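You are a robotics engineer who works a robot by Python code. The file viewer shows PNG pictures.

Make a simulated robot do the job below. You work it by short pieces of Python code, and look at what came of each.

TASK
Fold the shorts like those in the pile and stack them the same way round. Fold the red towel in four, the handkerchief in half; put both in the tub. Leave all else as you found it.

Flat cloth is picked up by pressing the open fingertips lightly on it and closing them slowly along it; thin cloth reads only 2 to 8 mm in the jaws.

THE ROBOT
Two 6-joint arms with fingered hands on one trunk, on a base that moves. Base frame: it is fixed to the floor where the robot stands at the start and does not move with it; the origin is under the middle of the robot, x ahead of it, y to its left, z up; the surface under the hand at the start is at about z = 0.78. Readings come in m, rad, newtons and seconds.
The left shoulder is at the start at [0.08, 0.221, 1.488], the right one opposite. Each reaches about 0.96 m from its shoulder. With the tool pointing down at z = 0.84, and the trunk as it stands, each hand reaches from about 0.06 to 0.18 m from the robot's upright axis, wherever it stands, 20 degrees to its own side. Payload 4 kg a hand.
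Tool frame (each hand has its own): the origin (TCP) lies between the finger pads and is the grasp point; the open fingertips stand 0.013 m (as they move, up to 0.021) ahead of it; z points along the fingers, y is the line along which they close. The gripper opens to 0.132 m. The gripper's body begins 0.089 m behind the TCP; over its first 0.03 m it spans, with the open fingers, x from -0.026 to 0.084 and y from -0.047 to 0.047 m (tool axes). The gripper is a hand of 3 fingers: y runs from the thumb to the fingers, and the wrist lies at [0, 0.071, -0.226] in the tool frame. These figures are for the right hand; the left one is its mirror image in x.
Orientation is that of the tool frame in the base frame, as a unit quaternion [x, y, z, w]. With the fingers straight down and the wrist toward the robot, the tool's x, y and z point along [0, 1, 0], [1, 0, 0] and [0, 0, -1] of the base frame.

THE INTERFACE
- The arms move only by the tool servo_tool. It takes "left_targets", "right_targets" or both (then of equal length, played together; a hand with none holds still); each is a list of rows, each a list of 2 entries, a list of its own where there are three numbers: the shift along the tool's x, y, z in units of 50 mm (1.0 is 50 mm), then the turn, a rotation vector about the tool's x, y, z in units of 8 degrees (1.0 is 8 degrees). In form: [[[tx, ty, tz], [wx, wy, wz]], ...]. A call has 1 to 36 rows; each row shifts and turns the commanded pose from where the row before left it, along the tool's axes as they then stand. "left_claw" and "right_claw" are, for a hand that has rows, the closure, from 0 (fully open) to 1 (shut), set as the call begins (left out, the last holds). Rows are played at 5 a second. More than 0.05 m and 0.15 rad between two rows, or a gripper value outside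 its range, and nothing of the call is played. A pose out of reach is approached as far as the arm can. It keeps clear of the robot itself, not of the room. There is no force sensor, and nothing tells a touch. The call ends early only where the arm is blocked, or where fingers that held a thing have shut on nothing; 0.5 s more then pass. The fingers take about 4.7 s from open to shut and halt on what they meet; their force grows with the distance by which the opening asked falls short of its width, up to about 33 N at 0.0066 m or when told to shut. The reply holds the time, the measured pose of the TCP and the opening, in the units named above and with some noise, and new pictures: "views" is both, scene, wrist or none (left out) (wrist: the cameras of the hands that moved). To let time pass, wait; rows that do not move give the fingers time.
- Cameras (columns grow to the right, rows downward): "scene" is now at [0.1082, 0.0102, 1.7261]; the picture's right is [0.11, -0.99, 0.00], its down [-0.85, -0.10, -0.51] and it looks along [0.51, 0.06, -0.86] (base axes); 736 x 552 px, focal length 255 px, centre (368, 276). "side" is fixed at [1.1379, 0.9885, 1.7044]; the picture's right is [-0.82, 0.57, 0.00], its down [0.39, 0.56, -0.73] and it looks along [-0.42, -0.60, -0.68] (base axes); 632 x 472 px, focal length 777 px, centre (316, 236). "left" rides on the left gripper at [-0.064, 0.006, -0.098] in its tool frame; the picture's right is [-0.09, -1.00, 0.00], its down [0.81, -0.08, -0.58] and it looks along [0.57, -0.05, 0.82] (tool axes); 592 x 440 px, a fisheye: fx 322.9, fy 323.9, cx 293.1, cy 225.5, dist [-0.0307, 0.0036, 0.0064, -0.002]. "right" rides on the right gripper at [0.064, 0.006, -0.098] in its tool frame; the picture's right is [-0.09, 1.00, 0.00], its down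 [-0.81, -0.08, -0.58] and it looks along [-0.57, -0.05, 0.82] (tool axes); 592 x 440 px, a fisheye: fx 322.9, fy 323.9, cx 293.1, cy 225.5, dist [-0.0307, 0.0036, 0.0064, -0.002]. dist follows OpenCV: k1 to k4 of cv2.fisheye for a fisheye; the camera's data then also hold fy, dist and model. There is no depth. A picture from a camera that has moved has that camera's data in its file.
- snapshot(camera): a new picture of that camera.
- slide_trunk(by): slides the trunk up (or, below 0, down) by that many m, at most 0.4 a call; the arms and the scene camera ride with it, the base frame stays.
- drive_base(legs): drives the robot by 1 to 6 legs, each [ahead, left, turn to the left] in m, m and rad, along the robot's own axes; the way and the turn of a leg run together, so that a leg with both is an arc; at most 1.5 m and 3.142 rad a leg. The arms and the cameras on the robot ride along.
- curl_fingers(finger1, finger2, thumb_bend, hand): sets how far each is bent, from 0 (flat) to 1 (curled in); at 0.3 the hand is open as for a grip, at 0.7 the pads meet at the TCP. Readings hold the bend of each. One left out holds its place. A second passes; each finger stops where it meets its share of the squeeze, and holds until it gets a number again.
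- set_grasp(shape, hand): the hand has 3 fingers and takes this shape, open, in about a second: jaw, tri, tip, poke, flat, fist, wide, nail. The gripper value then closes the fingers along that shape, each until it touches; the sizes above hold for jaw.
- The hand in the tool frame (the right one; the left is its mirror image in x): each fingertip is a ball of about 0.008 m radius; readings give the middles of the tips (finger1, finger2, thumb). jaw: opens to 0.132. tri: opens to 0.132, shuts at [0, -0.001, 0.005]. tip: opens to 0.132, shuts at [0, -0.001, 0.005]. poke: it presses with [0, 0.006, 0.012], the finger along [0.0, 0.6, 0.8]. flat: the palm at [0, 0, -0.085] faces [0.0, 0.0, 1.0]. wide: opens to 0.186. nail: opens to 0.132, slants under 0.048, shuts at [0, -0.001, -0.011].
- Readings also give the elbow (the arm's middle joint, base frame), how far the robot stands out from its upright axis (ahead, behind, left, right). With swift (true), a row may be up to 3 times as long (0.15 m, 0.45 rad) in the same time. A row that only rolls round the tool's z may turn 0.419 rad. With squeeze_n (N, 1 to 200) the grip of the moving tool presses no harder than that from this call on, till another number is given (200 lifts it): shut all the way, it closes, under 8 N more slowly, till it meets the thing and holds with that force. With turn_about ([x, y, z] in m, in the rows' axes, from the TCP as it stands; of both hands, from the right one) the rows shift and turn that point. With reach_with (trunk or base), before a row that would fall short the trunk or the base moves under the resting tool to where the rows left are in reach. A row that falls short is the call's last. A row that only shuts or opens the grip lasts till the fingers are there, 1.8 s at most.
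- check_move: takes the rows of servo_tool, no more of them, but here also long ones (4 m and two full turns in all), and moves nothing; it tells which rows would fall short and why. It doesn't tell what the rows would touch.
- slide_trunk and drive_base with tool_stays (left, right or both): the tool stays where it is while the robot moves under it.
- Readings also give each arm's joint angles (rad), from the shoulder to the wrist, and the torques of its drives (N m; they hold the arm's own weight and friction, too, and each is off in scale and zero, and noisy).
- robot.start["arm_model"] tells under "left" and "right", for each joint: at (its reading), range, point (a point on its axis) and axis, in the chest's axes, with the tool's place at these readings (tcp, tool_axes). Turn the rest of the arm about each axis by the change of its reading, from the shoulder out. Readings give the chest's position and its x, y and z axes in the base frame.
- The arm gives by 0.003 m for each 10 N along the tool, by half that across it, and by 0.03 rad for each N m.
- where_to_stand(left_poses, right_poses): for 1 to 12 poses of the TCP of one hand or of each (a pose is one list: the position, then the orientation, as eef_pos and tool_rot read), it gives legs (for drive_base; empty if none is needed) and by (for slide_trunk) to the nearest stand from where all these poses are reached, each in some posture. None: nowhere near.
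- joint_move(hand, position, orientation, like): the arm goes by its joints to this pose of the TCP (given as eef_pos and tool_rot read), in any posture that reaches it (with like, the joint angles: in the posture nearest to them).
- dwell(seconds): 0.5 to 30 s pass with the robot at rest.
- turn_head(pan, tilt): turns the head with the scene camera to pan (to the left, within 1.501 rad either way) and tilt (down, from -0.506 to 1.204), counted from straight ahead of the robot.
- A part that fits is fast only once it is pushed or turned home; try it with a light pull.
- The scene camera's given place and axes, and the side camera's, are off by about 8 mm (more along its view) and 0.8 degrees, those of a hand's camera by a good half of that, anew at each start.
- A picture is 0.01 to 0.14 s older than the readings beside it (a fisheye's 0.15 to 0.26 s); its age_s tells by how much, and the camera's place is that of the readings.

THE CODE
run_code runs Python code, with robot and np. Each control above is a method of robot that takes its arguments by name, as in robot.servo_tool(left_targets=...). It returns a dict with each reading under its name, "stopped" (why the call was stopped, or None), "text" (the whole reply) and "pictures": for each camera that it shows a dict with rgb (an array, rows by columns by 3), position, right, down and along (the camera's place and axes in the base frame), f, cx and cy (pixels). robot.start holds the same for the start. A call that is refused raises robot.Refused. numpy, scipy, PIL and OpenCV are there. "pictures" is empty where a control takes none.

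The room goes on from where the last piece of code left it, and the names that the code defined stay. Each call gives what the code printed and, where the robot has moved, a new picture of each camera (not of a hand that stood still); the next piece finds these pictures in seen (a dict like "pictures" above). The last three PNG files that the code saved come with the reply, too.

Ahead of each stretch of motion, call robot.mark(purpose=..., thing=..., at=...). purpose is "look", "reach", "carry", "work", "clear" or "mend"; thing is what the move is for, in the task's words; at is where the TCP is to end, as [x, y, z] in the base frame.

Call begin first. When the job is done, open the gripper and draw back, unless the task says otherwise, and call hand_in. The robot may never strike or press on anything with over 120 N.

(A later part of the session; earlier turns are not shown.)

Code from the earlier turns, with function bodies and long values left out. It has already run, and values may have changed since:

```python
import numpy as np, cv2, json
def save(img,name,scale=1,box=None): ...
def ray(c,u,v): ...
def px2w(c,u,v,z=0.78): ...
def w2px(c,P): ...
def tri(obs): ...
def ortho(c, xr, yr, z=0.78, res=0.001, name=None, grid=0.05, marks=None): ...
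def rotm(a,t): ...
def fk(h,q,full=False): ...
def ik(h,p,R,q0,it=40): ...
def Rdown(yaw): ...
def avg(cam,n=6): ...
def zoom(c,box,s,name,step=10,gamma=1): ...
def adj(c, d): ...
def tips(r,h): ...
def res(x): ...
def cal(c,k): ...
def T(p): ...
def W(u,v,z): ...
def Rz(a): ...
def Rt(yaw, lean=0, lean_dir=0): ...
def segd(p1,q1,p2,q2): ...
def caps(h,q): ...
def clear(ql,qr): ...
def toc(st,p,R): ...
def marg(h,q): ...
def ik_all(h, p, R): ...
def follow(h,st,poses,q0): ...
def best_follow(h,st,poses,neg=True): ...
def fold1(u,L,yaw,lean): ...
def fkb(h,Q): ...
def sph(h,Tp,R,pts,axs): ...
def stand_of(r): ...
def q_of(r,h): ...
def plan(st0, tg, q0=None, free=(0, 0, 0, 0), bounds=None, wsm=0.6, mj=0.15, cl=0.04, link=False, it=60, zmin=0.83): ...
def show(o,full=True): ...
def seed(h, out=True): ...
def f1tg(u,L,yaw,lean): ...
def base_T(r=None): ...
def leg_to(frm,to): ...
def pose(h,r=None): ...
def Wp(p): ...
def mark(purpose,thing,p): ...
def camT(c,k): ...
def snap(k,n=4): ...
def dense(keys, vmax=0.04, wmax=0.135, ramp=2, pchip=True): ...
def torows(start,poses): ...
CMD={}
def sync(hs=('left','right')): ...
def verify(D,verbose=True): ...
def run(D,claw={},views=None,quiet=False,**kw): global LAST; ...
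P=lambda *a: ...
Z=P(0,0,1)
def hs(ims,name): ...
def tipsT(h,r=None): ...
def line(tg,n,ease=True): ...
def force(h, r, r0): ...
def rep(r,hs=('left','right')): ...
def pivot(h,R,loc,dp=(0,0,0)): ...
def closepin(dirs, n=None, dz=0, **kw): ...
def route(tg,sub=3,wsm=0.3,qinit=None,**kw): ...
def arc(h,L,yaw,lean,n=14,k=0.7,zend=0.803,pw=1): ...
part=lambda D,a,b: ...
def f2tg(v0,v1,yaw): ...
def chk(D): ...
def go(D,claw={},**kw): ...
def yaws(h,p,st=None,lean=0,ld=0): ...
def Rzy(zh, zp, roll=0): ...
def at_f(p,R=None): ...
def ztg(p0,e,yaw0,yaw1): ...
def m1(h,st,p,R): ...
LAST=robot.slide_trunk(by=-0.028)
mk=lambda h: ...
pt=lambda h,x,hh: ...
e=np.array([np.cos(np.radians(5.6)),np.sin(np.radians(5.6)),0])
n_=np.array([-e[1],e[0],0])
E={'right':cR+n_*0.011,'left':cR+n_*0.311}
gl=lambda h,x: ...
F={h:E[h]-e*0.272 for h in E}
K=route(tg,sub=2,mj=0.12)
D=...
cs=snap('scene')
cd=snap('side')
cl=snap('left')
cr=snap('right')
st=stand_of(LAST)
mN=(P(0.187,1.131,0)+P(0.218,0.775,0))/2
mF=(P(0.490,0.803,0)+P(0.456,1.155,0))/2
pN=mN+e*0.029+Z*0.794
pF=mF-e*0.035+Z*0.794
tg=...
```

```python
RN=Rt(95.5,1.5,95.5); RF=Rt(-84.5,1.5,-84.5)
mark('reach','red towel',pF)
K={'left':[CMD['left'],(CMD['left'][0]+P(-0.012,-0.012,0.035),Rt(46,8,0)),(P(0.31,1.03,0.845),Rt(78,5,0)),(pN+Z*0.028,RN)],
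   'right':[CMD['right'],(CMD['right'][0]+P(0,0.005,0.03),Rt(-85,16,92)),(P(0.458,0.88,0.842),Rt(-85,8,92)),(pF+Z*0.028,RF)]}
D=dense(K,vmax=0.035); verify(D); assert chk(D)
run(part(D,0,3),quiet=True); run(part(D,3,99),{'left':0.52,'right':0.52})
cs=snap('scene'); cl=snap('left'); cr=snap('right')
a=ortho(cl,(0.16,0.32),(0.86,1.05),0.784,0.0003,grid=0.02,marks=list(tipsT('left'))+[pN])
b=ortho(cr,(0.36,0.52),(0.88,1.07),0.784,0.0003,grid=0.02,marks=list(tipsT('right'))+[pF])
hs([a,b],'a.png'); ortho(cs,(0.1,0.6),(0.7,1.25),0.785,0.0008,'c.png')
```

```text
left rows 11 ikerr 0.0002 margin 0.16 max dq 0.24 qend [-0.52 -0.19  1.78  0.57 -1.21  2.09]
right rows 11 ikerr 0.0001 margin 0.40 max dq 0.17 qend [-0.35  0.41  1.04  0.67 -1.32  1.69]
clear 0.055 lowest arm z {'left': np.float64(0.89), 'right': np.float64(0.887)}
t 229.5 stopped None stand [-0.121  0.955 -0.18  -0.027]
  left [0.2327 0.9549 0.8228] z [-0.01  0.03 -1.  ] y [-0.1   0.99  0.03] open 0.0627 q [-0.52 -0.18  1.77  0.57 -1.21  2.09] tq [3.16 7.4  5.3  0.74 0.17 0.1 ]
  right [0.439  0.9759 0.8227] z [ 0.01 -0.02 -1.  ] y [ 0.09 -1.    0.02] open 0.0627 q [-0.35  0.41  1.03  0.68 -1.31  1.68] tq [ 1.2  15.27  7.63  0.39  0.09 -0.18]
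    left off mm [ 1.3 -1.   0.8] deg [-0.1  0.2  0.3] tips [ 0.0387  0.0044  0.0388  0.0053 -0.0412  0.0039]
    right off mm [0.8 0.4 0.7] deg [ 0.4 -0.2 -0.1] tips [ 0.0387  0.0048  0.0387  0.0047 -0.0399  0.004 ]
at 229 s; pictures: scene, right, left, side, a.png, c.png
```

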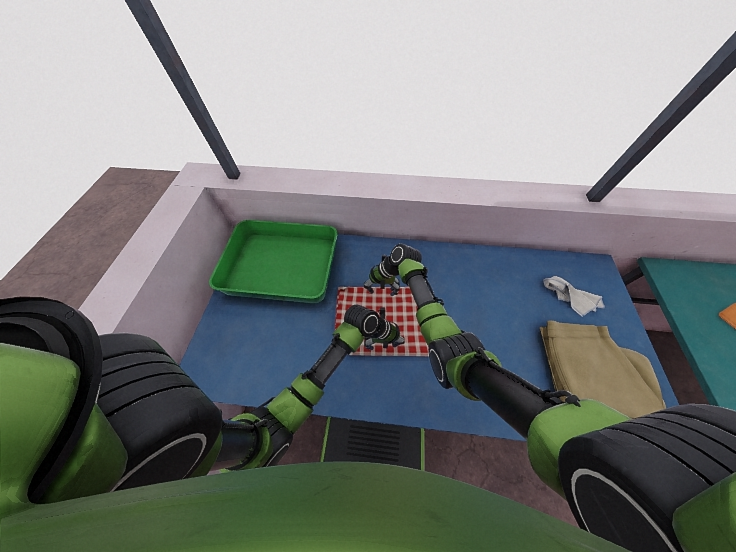

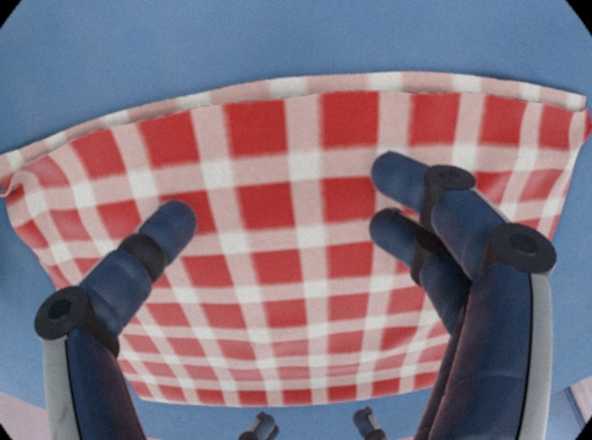

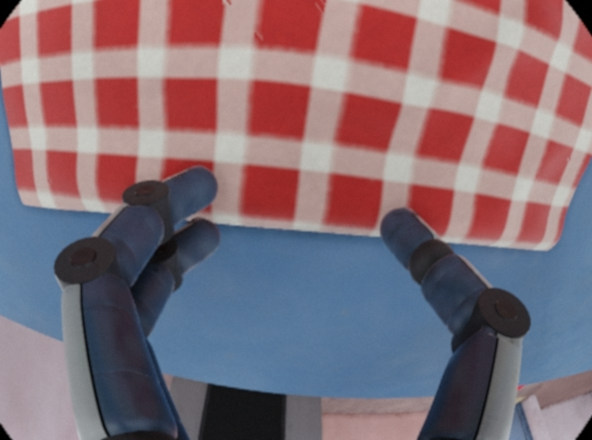

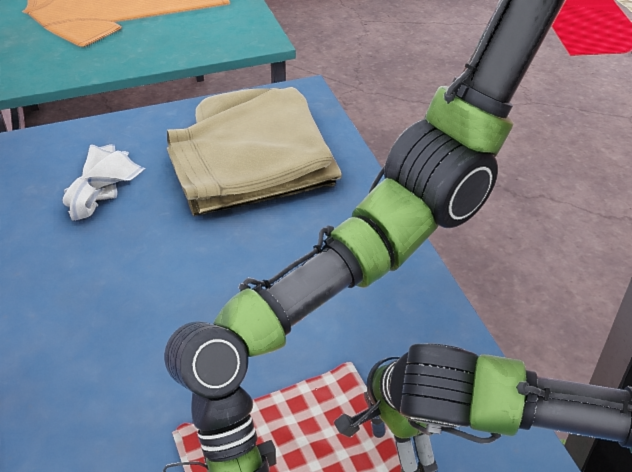

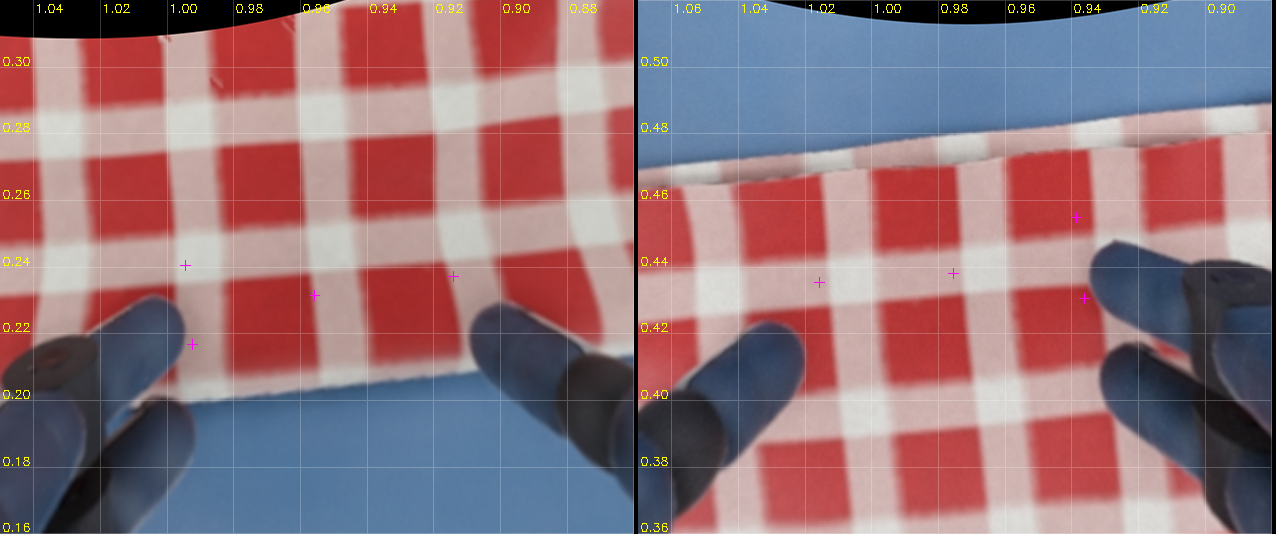

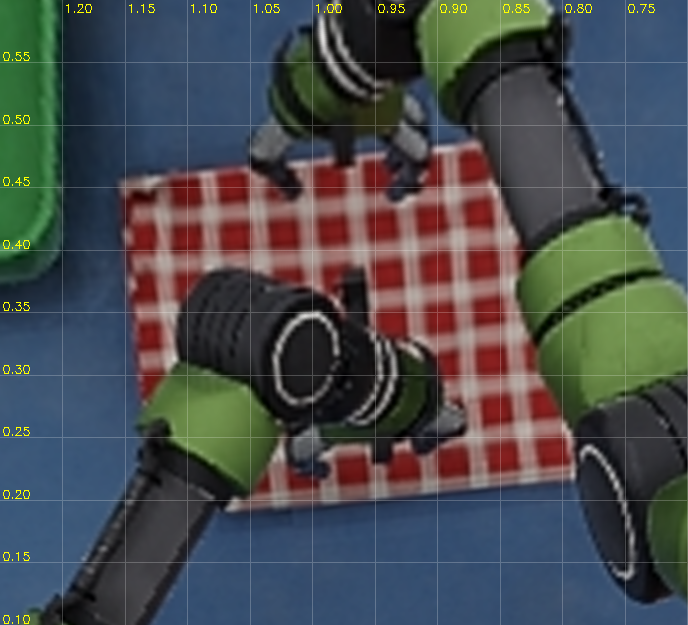

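```python
ref=LAST
pN=P(0.231,0.9565,0.7938); pF=P(0.441,0.9745,0.7938)
go(line({'left':(pN,RN),'right':(pF,RF)},5))
for h in ('left','right'): print(h,force(h,LAST,ref).round(1),tipsT(h).round(4))
ok=all(force(h,LAST,ref)[2]>3 for h in ('left','right'))
if ok:
    closepin({'left':0,'right':0})
    for h in ('left','right'): print(h,force(h,LAST,ref).round(1),tipsT(h).round(4))
cs=snap('scene'); cl=snap('left'); cr=snap('right')
ortho(cs,(0.1,0.6),(0.7,1.25),0.785,0.0008,'c.png')
```

```text
left rows 5 ikerr 0.0002 margin 0.70 max dq 0.03 qend [-0.52 -0.18  1.68  0.59 -1.14  2.04]
right rows 5 ikerr 0.0002 margin 0.69 max dq 0.05 qend [-0.35  0.45  0.88  0.69 -1.23  1.61]
clear 0.057 lowest arm z {'left': np.float64(0.871), 'right': np.float64(0.871)}
t 230.7 stopped None stand [-0.122  0.955 -0.18  -0.027]
  left [0.2327 0.9549 0.796 ] z [-0.01  0.02 -1.  ] y [-0.1   0.99  0.02] open 0.0624 q [-0.52 -0.18  1.68  0.59 -1.14  2.04] tq [2.37 4.57 4.45 0.54 0.12 0.06]
  right [0.4417 0.9754 0.7962] z [ 0.01 -0.02 -1.  ] y [ 0.09 -1.    0.02] open 0.0627 q [-0.35  0.45  0.89  0.7  -1.23  1.61] tq [ 0.81 14.67  5.89  0.19  0.19 -0.13]
    left off mm [ 1.7 -1.6  2.2] deg [-0.3  0.2  0.3] tips [ 0.0387  0.0044  0.0388  0.0053 -0.0397  0.0037]
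    right off mm [0.7 0.9 2.4] deg [ 0.5 -0.2 -0.1] tips [ 0.0403  0.005   0.0387  0.0047 -0.0399  0.004 ]
left [ 0.1 -0.2  3. ] [[0.2404 0.9946 0.7924]
 [0.2168 0.9924 0.7916]
 [0.236  0.9154 0.7914]]
right [-0.4 -0.5  4.2] [[0.4577 0.9363 0.792 ]
 [0.4334 0.9356 0.7921]
 [0.4381 1.015  0.7915]]
t 236.5 stopped None stand [-0.122  0.955 -0.18  -0.027]
  left [0.2333 0.9551 0.7964] z [-0.    0.02 -1.  ] y [-0.1   0.99  0.02] open 0.0 q [-0.52 -0.18  1.68  0.59 -1.14  2.04] tq [ 1.98  4.08  4.22  0.6  -0.07  0.17]
  right [0.442  0.9752 0.7966] z [ 0.   -0.02 -1.  ] y [ 0.1  -1.    0.02] open 0.0 q [-0.35  0.45  0.89  0.7  -1.23  1.61] tq [ 0.35 13.89  6.19  0.06  0.49 -0.17]
    left off mm [ 2.3 -1.4  2.6] deg [-0.1  0.1  0.3] tips [ 0.0029  0.0046  0.0034  0.0043 -0.0104  0.0035]
    right off mm [1.  0.7 2.8] deg [ 0.5 -0.   0. ] tips [ 0.0035  0.0052  0.0045  0.0068 -0.0128  0.0042]
left [ 1.  -0.3  3. ] [[0.2455 0.9594 0.7918]
 [0.2208 0.9574 0.7922]
 [0.2338 0.9448 0.7927]]
right [-1.6 -0.9  5.7] [[0.4546 0.9728 0.7915]
 [0.4307 0.9694 0.7899]
 [0.4415 0.9879 0.7922]]
at 237 s; pictures: scene, right, left, side, c.png
```

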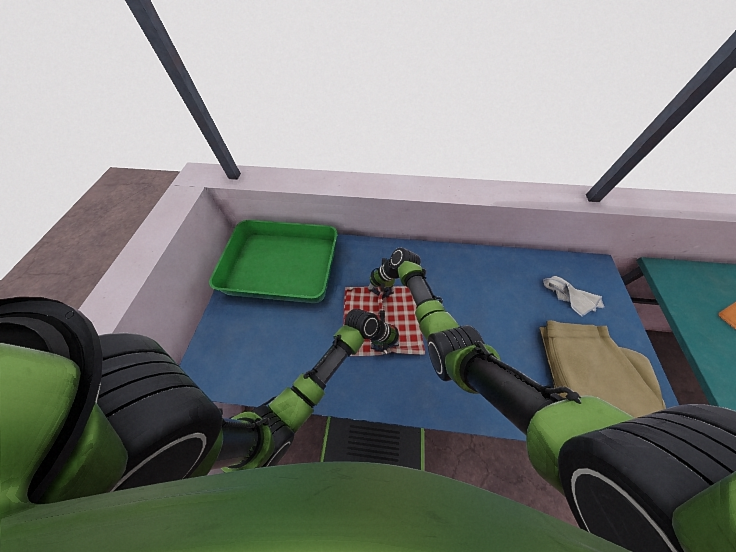

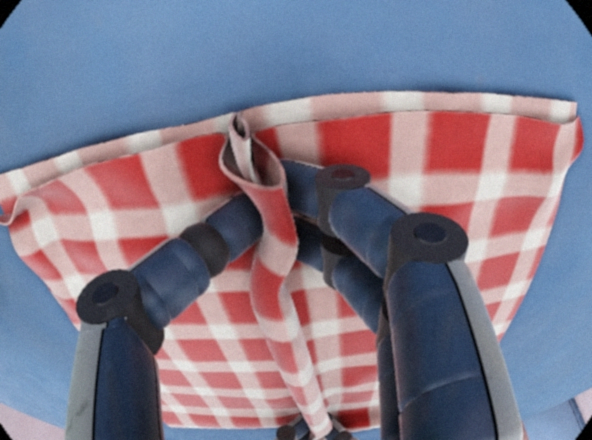

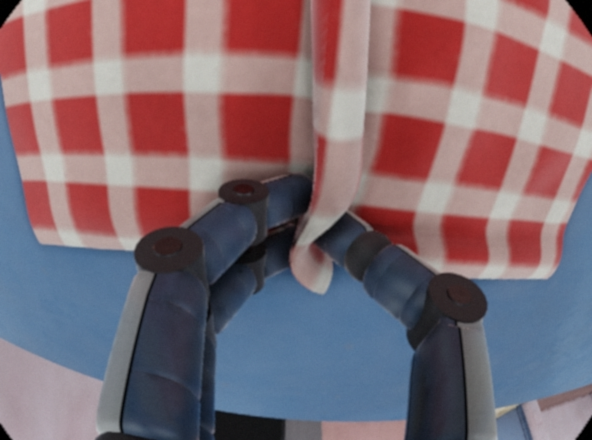

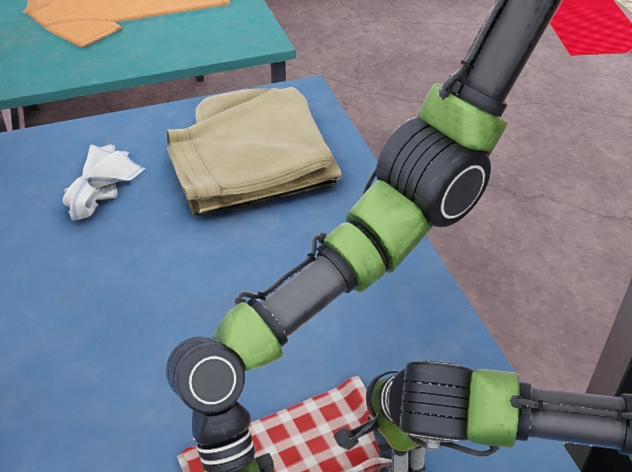

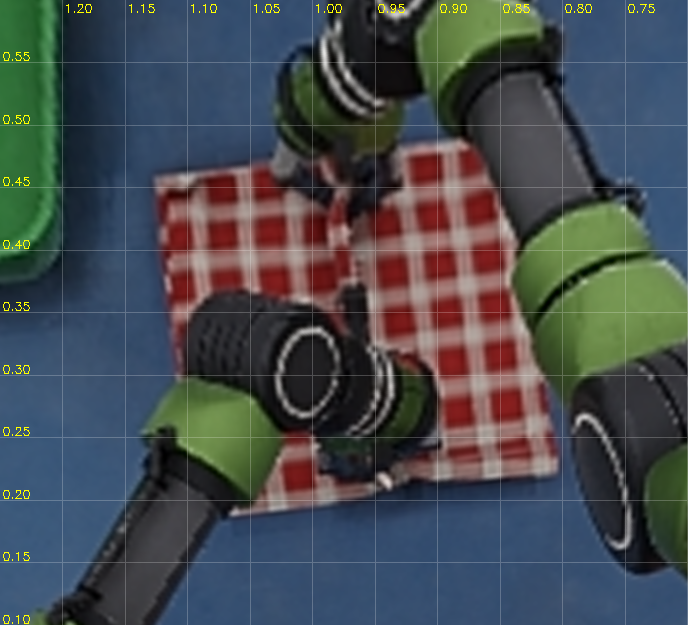

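```python
mark('work','red towel',pF+Z*0.17-n_*0.02)
d1=Z*0.17-n_*0.02
tg={'left':[(pN+Z*0.08-n_*0.003,Rt(95.5),6),(pN+d1,Rt(95.5),(4,2,5))],'right':[(pF+Z*0.08-n_*0.003,Rt(-84.5),6),(pF+d1,Rt(-84.5),(4,2,5))]}
K=route(tg,sub=1,mj=0.12); D=dense(K,vmax=0.022); go(D)
cs=snap('scene'); cd=snap('side'); cl=snap('left'); cr=snap('right')
zoom(cs,(320,250,450,370),7,'a.png')
```

```text
left plan err 0.0001 rot dev [ 1. 11.  1.] end dev [ 1. 11.  1.]
right plan err 0.0001 rot dev [1. 3. 0.] end dev [ 1. -3. -0.]
left rows 10 ikerr 0.0001 margin 0.35 max dq 0.09 qend [-0.48 -0.04  2.02  0.68 -1.66  2.38]
right rows 10 ikerr 0.0000 margin 0.31 max dq 0.09 qend [-0.29  0.43  1.41  0.72 -1.7   1.93]
clear 0.037 lowest arm z {'left': np.float64(0.876), 'right': np.float64(0.876)}
t 239.0 stopped None stand [-0.121  0.955 -0.18  -0.027]
  left [0.2357 0.9352 0.9651] z [-0.18 -0.03 -0.98] y [-0.09  1.   -0.01] open 0.0 q [-0.48 -0.04  2.02  0.67 -1.65  2.39] tq [ 1.55 10.2   5.54  1.17 -0.06  0.29]
  right [0.4429 0.9537 0.9643] z [-0.06  0.02 -1.  ] y [ 0.1  -0.99 -0.02] open 0.0 q [-0.28  0.42  1.43  0.72 -1.7   1.92] tq [ 0.94 16.98  8.03  0.48  0.53 -0.17]
    left off mm [ 2.8 -1.4  1.3] deg [0.  0.2 0.4] tips [ 0.0029  0.0046  0.0034  0.0043 -0.0104  0.0035]
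    right off mm [-0.1 -0.9  0.5] deg [ 0.2 -0.1 -0. ] tips [ 0.0035  0.0052  0.0045  0.0068 -0.0128  0.0042]
at 240 s; pictures: scene, right, left, side, a.png
```

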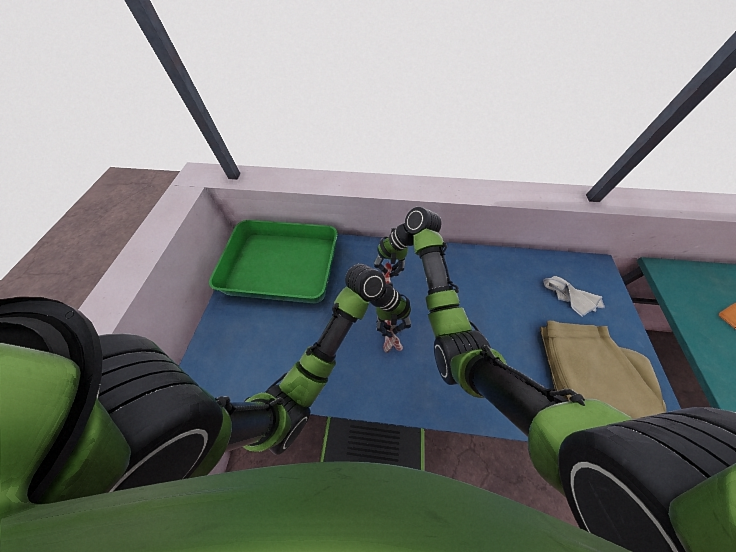

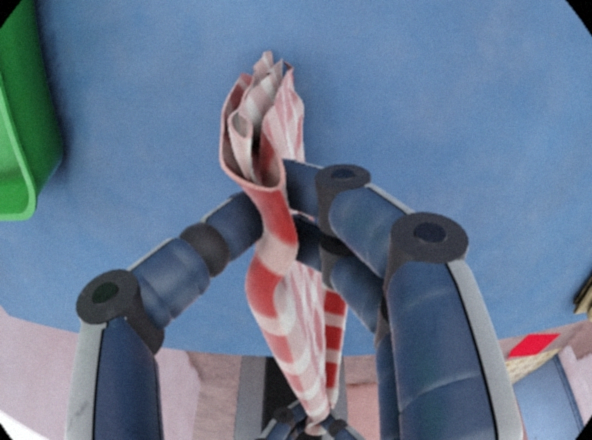

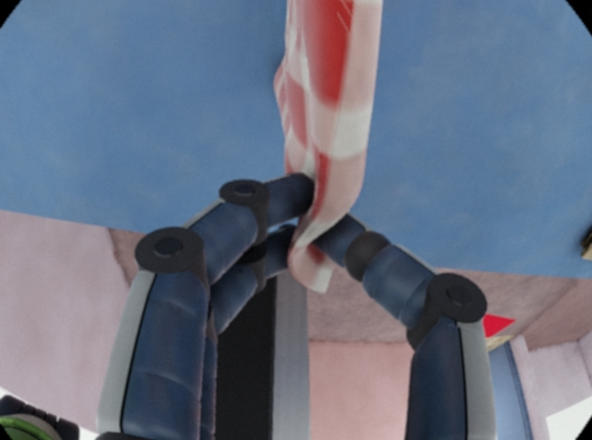

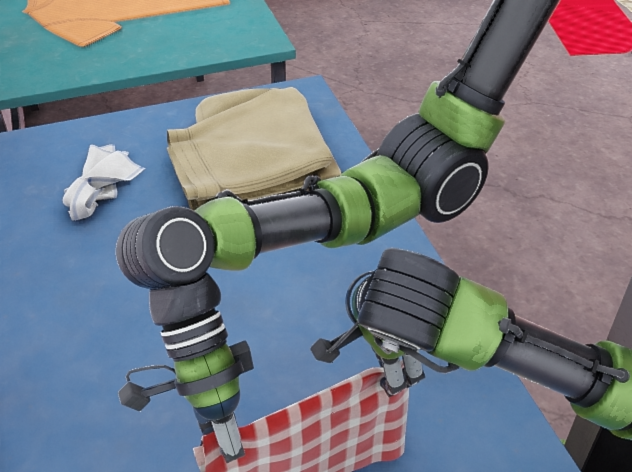

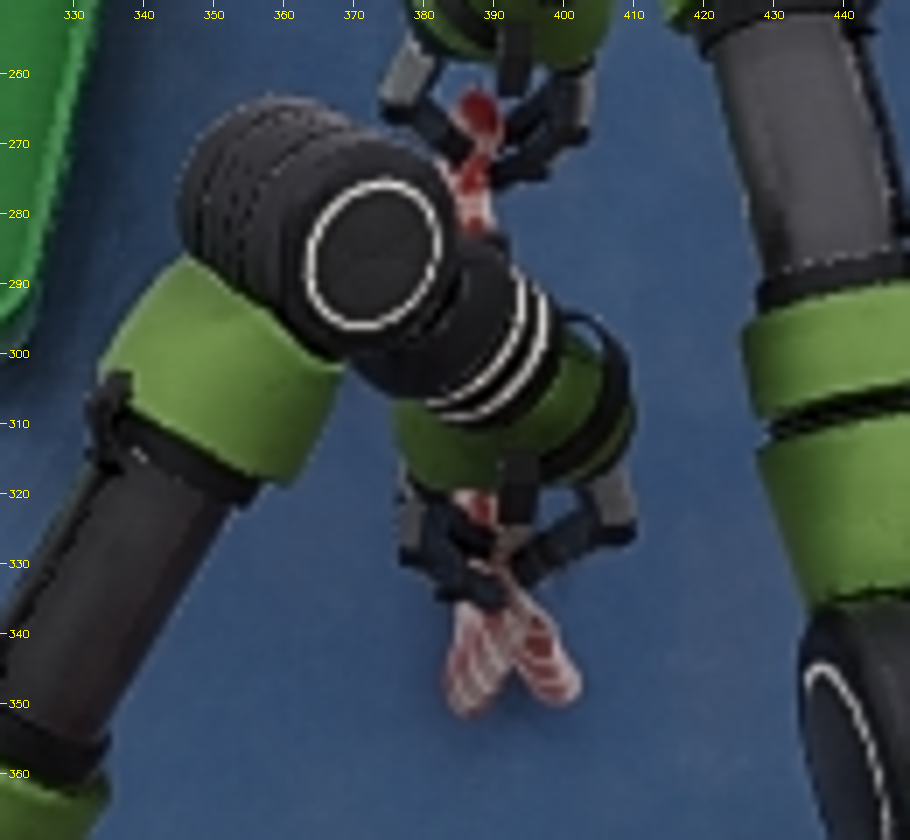

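```python
b0={'left':CMD['left'][0].copy(),'right':CMD['right'][0].copy()}
prof=[(-0.05,0.965,10),(-0.066,0.95,20),(-0.045,0.936,24),(-0.005,0.92,26),(0.048,0.868,27),(0.095,0.807,28)]
tg={h:[(P(*(b0[h]+n_*y)[:2],z),Rt(yw,t,-84.5),(4,3,6) if z>0.81 else (8,10,10)) for y,z,t in prof] for h,yw in (('left',95.5),('right',-84.5))}
K=route(tg,sub=1,mj=0.12,cl=0.03); D=dense(K,vmax=0.018); verify(D); print(chk(D))
print([(K['right'][i][0].round(3),K['right'][i][1][:,2].round(2)) for i in range(len(K['right']))])
```

```text
left plan err 0.0002 rot dev [3. 6. 1.] end dev [-0. -0. -0.]
right plan err 0.0005 rot dev [2. 2. 1.] end dev [2. 2. 1.]
left rows 19 ikerr 0.0001 margin 0.41 max dq 0.15 qend [ 0.1  -0.3   1.63  1.2  -1.48  1.36]
right rows 19 ikerr 0.0001 margin 0.22 max dq 0.13 qend [-0.65  0.75  0.41  0.23 -1.02  2.  ]
clear 0.024 lowest arm z {'left': np.float64(0.87), 'right': np.float64(0.873)}
True
[(array([0.443, 0.955, 0.964]), array([-0.06,  0.01, -1.  ])), (array([0.448, 0.905, 0.965]), array([ 0.01, -0.14, -0.99])), (array([0.449, 0.889, 0.95 ]), array([ 0.04, -0.32, -0.95])), (array([0.447, 0.91 , 0.936]), array([ 0.04, -0.4 , -0.91])), (array([0.443, 0.95 , 0.92 ]), array([ 0.04, -0.44, -0.9 ])), (array([0.438, 1.002, 0.868]), array([ 0.04, -0.45, -0.89])), (array([0.434, 1.049, 0.807]), array([ 0.07, -0.43, -0.9 ]))]
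at 240 s; pictures: scene, side
```

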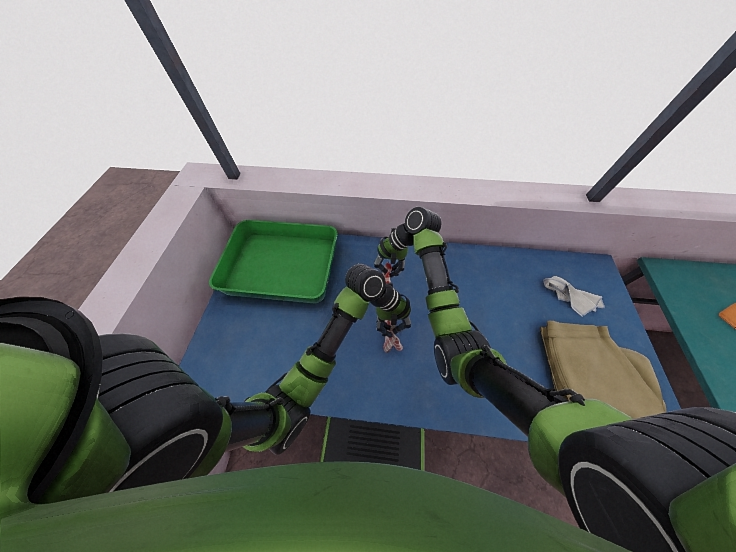

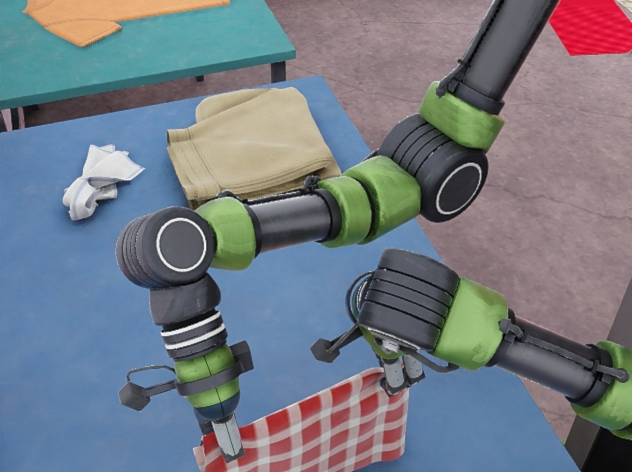

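```python
mark('work','red towel',K['right'][-1][0])
i0=next(i for i,(p,R) in enumerate(D['right']) if p[2]<0.912)+1; print(i0,D['right'][i0-1][0])
run(part(D,0,i0))
cs=snap('scene'); zoom(cs,(330,250,460,370),7,'a.png')
```

```text
11 [0.4413 0.9716 0.9025]
t 243.1 stopped None stand [-0.121  0.956 -0.18  -0.027]
  left [0.2339 0.9531 0.9036] z [ 0.04 -0.44 -0.89] y [-0.1   0.89 -0.45] open 0.0 q [-0.22 -0.31  1.94  1.12 -1.3   1.77] tq [ 1.44  1.33  5.81  1.36 -0.3   0.3 ]
  right [0.442  0.9722 0.9033] z [ 0.04 -0.44 -0.9 ] y [ 0.08 -0.89  0.44] open 0.0 q [-0.52  0.49  1.16  0.22 -1.55  2.  ] tq [ 0.74 17.41  8.66 -0.18  0.7  -0.3 ]
    left off mm [ 2.7 -0.5  1.1] deg [-0.1  0.4  0.5] tips [ 0.0029  0.0046  0.0034  0.0043 -0.0102  0.0029]
    right off mm [0.7 0.6 0.8] deg [ 0.2 -0.1 -0.2] tips [ 0.0035  0.0052  0.0045  0.0068 -0.0117  0.0032]
at 243 s; pictures: scene, right, left, side, a.png
```

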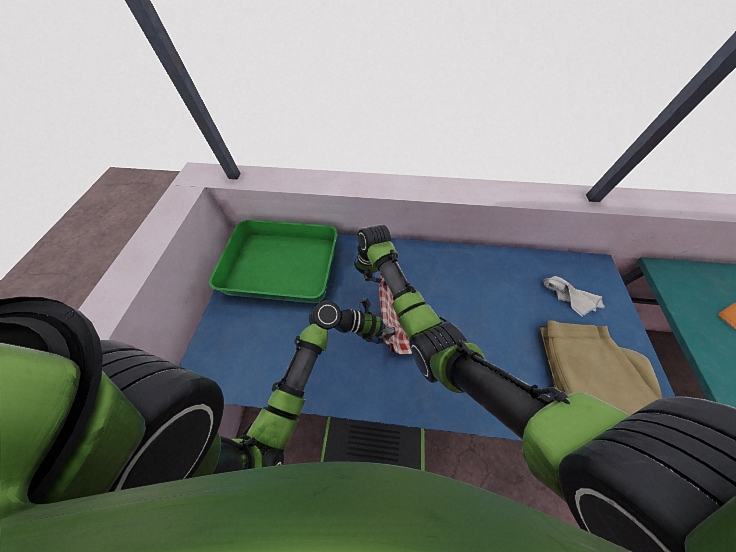

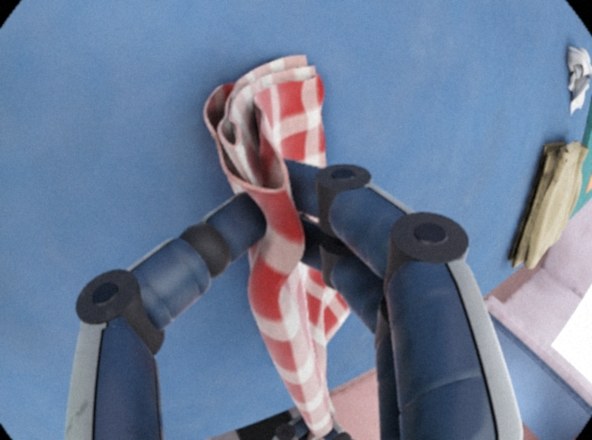

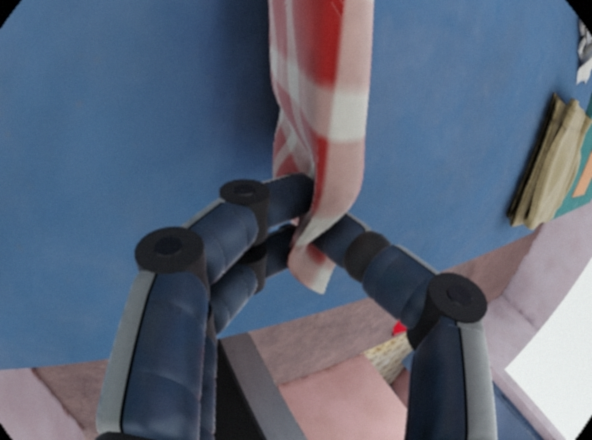

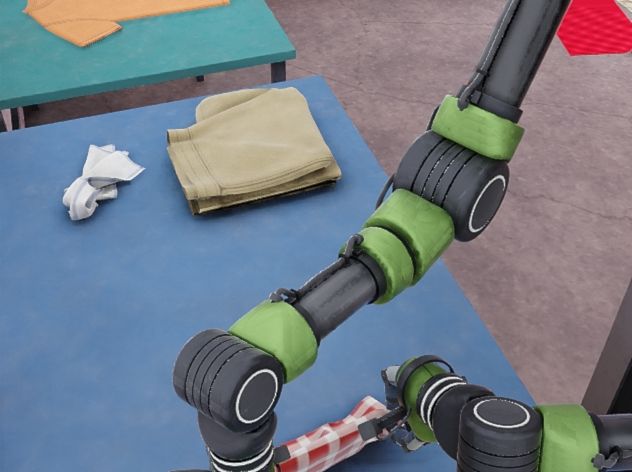

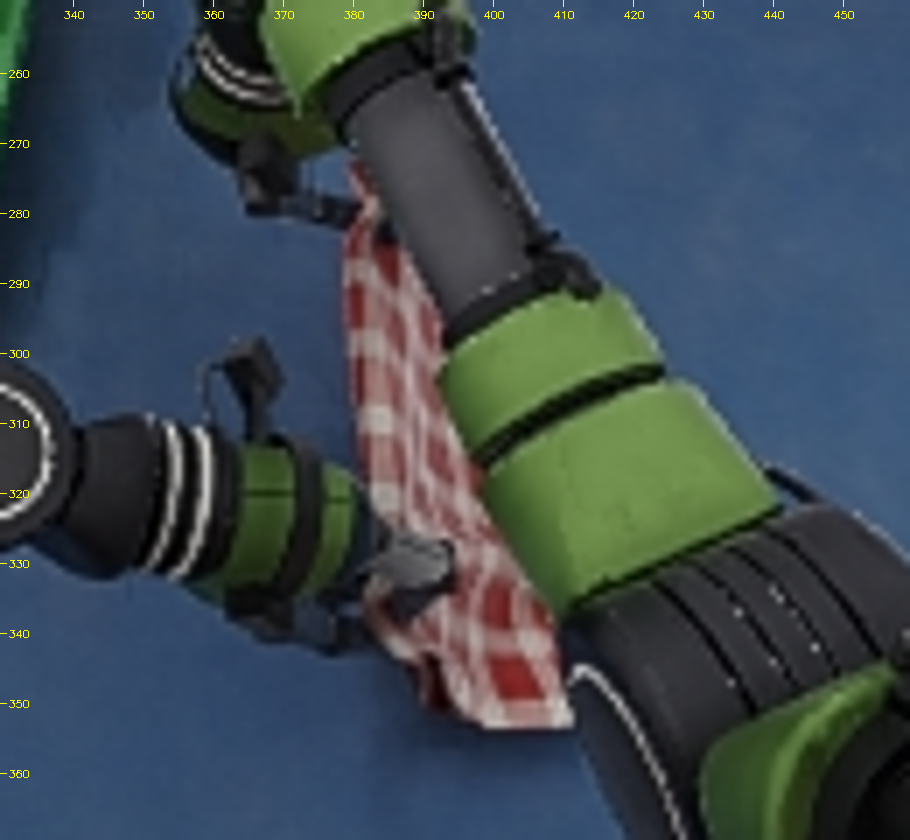

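```python
run(part(D,i0,99))
cs=snap('scene'); cl=snap('left'); cr=snap('right')
ortho(cs,(0.1,0.6),(0.7,1.25),0.787,0.0008,'c.png')
for h in ('left','right'): print(tipsT(h).round(4))
```

```text
t 245.3 stopped None stand [-0.121  0.956 -0.18  -0.027]
  left [0.2257 1.0304 0.8079] z [ 0.04 -0.47 -0.88] y [-0.09  0.88 -0.47] open 0.0 q [ 0.09 -0.29  1.63  1.2  -1.47  1.36] tq [ 1.05  0.24  4.29  1.03 -0.81  0.43]
  right [0.4346 1.05   0.8071] z [ 0.07 -0.44 -0.9 ] y [ 0.08 -0.89  0.44] open 0.0 q [-0.65  0.76  0.39  0.22 -1.01  2.  ] tq [ 1.92 21.87  8.24 -0.43  1.19 -0.48]
    left off mm [ 2.  -0.8  0.9] deg [0.  0.3 0.2] tips [ 0.0029  0.0046  0.0034  0.0043 -0.0102  0.0029]
    right off mm [0.9 0.9 0.1] deg [-0.2 -0.1 -0. ] tips [ 0.0035  0.0052  0.0045  0.0068 -0.0117  0.0032]
[[0.2381 1.032  0.8024]
 [0.2134 1.0302 0.8026]
 [0.2269 1.0201 0.8101]]
[[0.4474 1.0459 0.8044]
 [0.4236 1.0419 0.8026]
 [0.4337 1.0591 0.7991]]
at 245 s; pictures: scene, right, left, side, c.png
```

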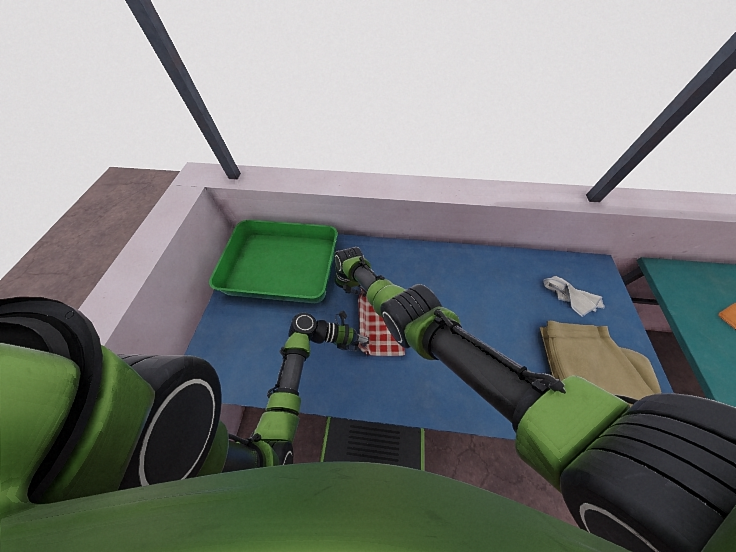

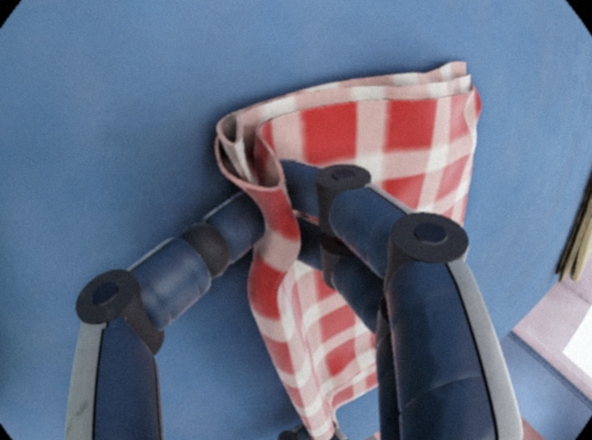

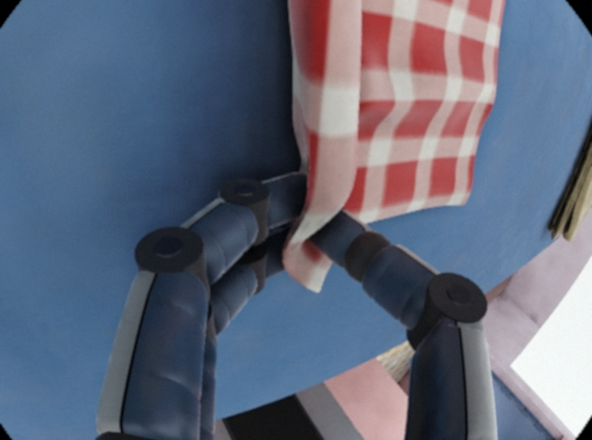

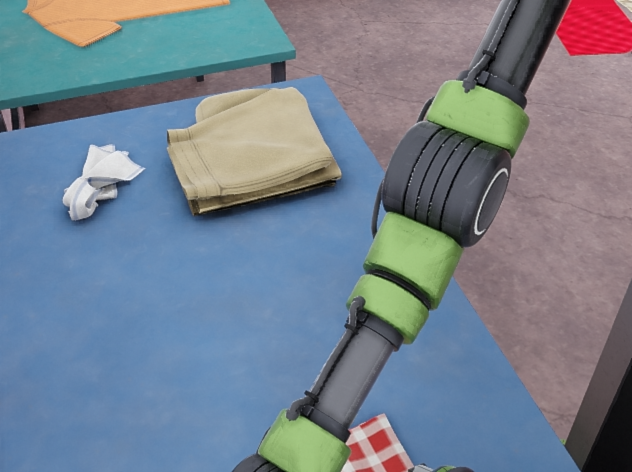

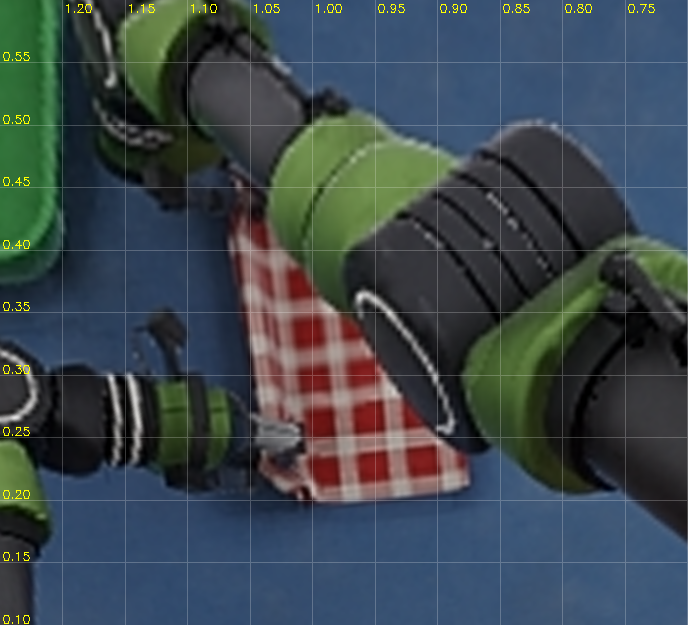

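```python
b0={h:CMD[h][0].copy() for h in CMD}
mark('clear','red towel',b0['right']+n_*0.045+Z*0.05)
D=line({h:(b0[h]+n_*0.02-Z*0.001,Rt(yw,14,-84.5)) for h,yw in (('left',95.5),('right',-84.5))},6,ease=False)
K={h:[D[h][-1],(b0[h]+n_*0.045+Z*0.001,Rt(yw,8,-84.5)),(b0[h]+n_*0.048+Z*0.05,Rt(yw,3,-84.5))] for h,yw in (('left',95.5),('right',-84.5))}
D2=dense(K,vmax=0.02,ramp=1); D={h:D[h]+D2[h] for h in D}
go(D,{'left':0.76,'right':0.76})
cs=snap('scene'); cl=snap('left'); cr=snap('right')
a=ortho(cl,(0.15,0.52),(0.82,1.15),0.788,0.0006); b=ortho(cr,(0.15,0.52),(0.82,1.15),0.788,0.0006); hs([a,b],'a.png')
```

```text
left rows 11 ikerr 0.0000 margin 0.44 max dq 0.08 qend [-0.06 -0.34  1.98  0.74 -1.52  1.73]
right rows 11 ikerr 0.0001 margin 0.32 max dq 0.15 qend [-0.57  0.56  0.9   0.61 -1.2   1.89]
clear 0.066 lowest arm z {'left': np.float64(0.872), 'right': np.float64(0.874)}
t 247.9 stopped None stand [-0.121  0.956 -0.18  -0.027]
  left [0.2205 1.0775 0.8582] z [ 0.   -0.05 -1.  ] y [-0.1   0.99 -0.05] open 0.0323 q [-0.06 -0.34  1.98  0.74 -1.51  1.74] tq [1.66 2.83 6.34 0.82 0.01 0.08]
  right [0.4306 1.0976 0.8583] z [ 0.   -0.05 -1.  ] y [ 0.09 -0.99  0.05] open 0.032 q [-0.57  0.56  0.9   0.61 -1.2   1.89] tq [ 0.63 17.82  8.3   0.27  0.18 -0.1 ]
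    left off mm [ 1.5 -1.4  1.2] deg [0.1 0.2 0.3] tips [ 0.0243  0.0046  0.024   0.0049 -0.0252  0.0038]
    right off mm [1.6 0.7 1.3] deg [-0.   0.1 -0.3] tips [ 0.024   0.0049  0.0235  0.0045 -0.0255  0.0036]
at 248 s; pictures: scene, right, left, side, a.png
```

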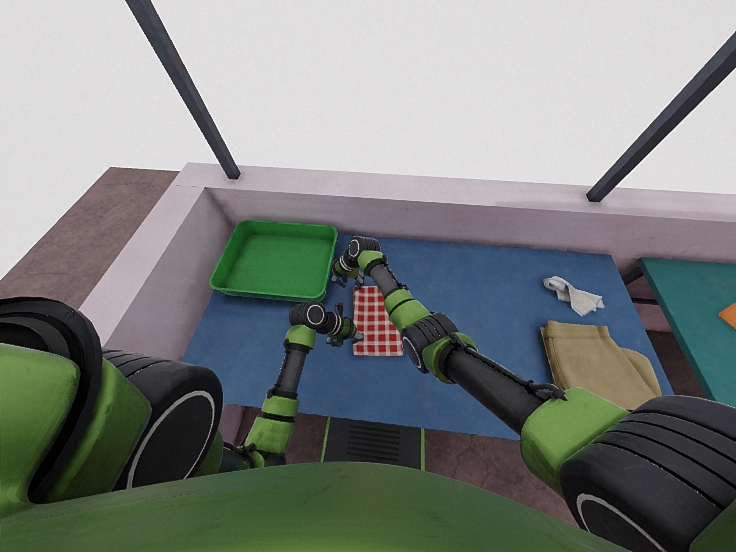

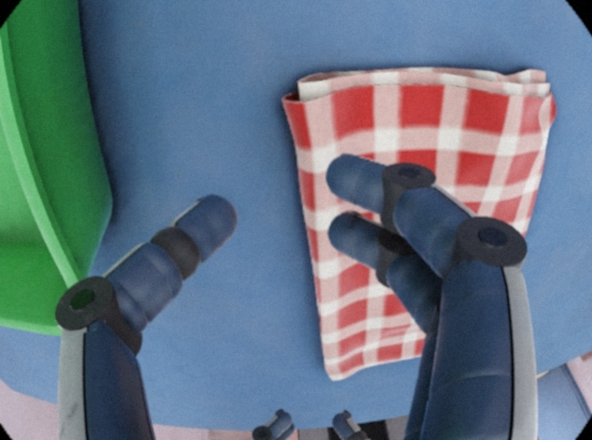

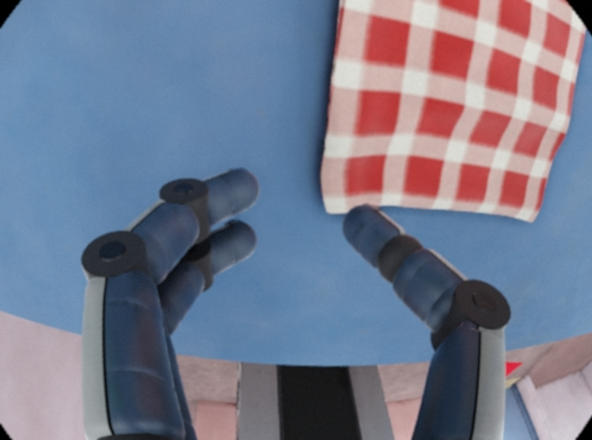

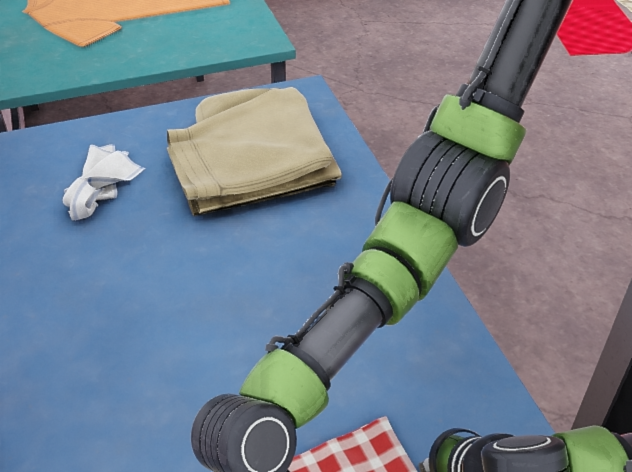

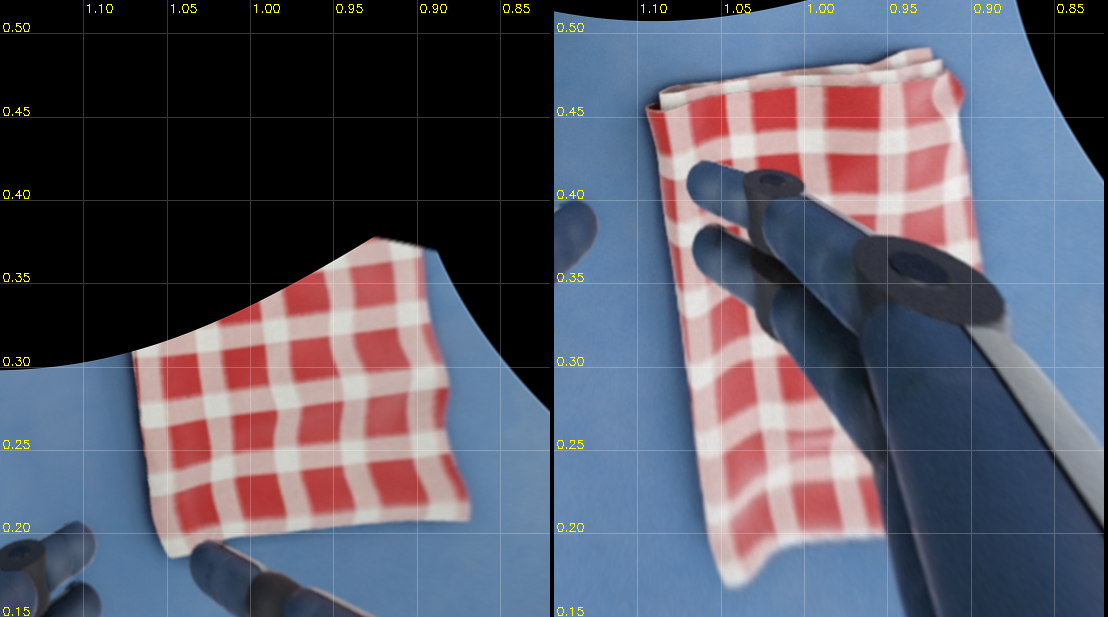

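```python
cd=snap('side',10); cs=snap('scene',10)
zoom(cd,(50,130,160,235),9,'a.png'); zoom(cs,(535,265,615,325),11,'b.png')
a=ortho(cd,(0.38,0.66),(0.08,0.40),0.785,0.0005); b=ortho(cs,(0.38,0.66),(0.08,0.40),0.785,0.0005); hs([a,b],'c.png')
```

```text
at 248 s; pictures: a.png, b.png, c.png
```

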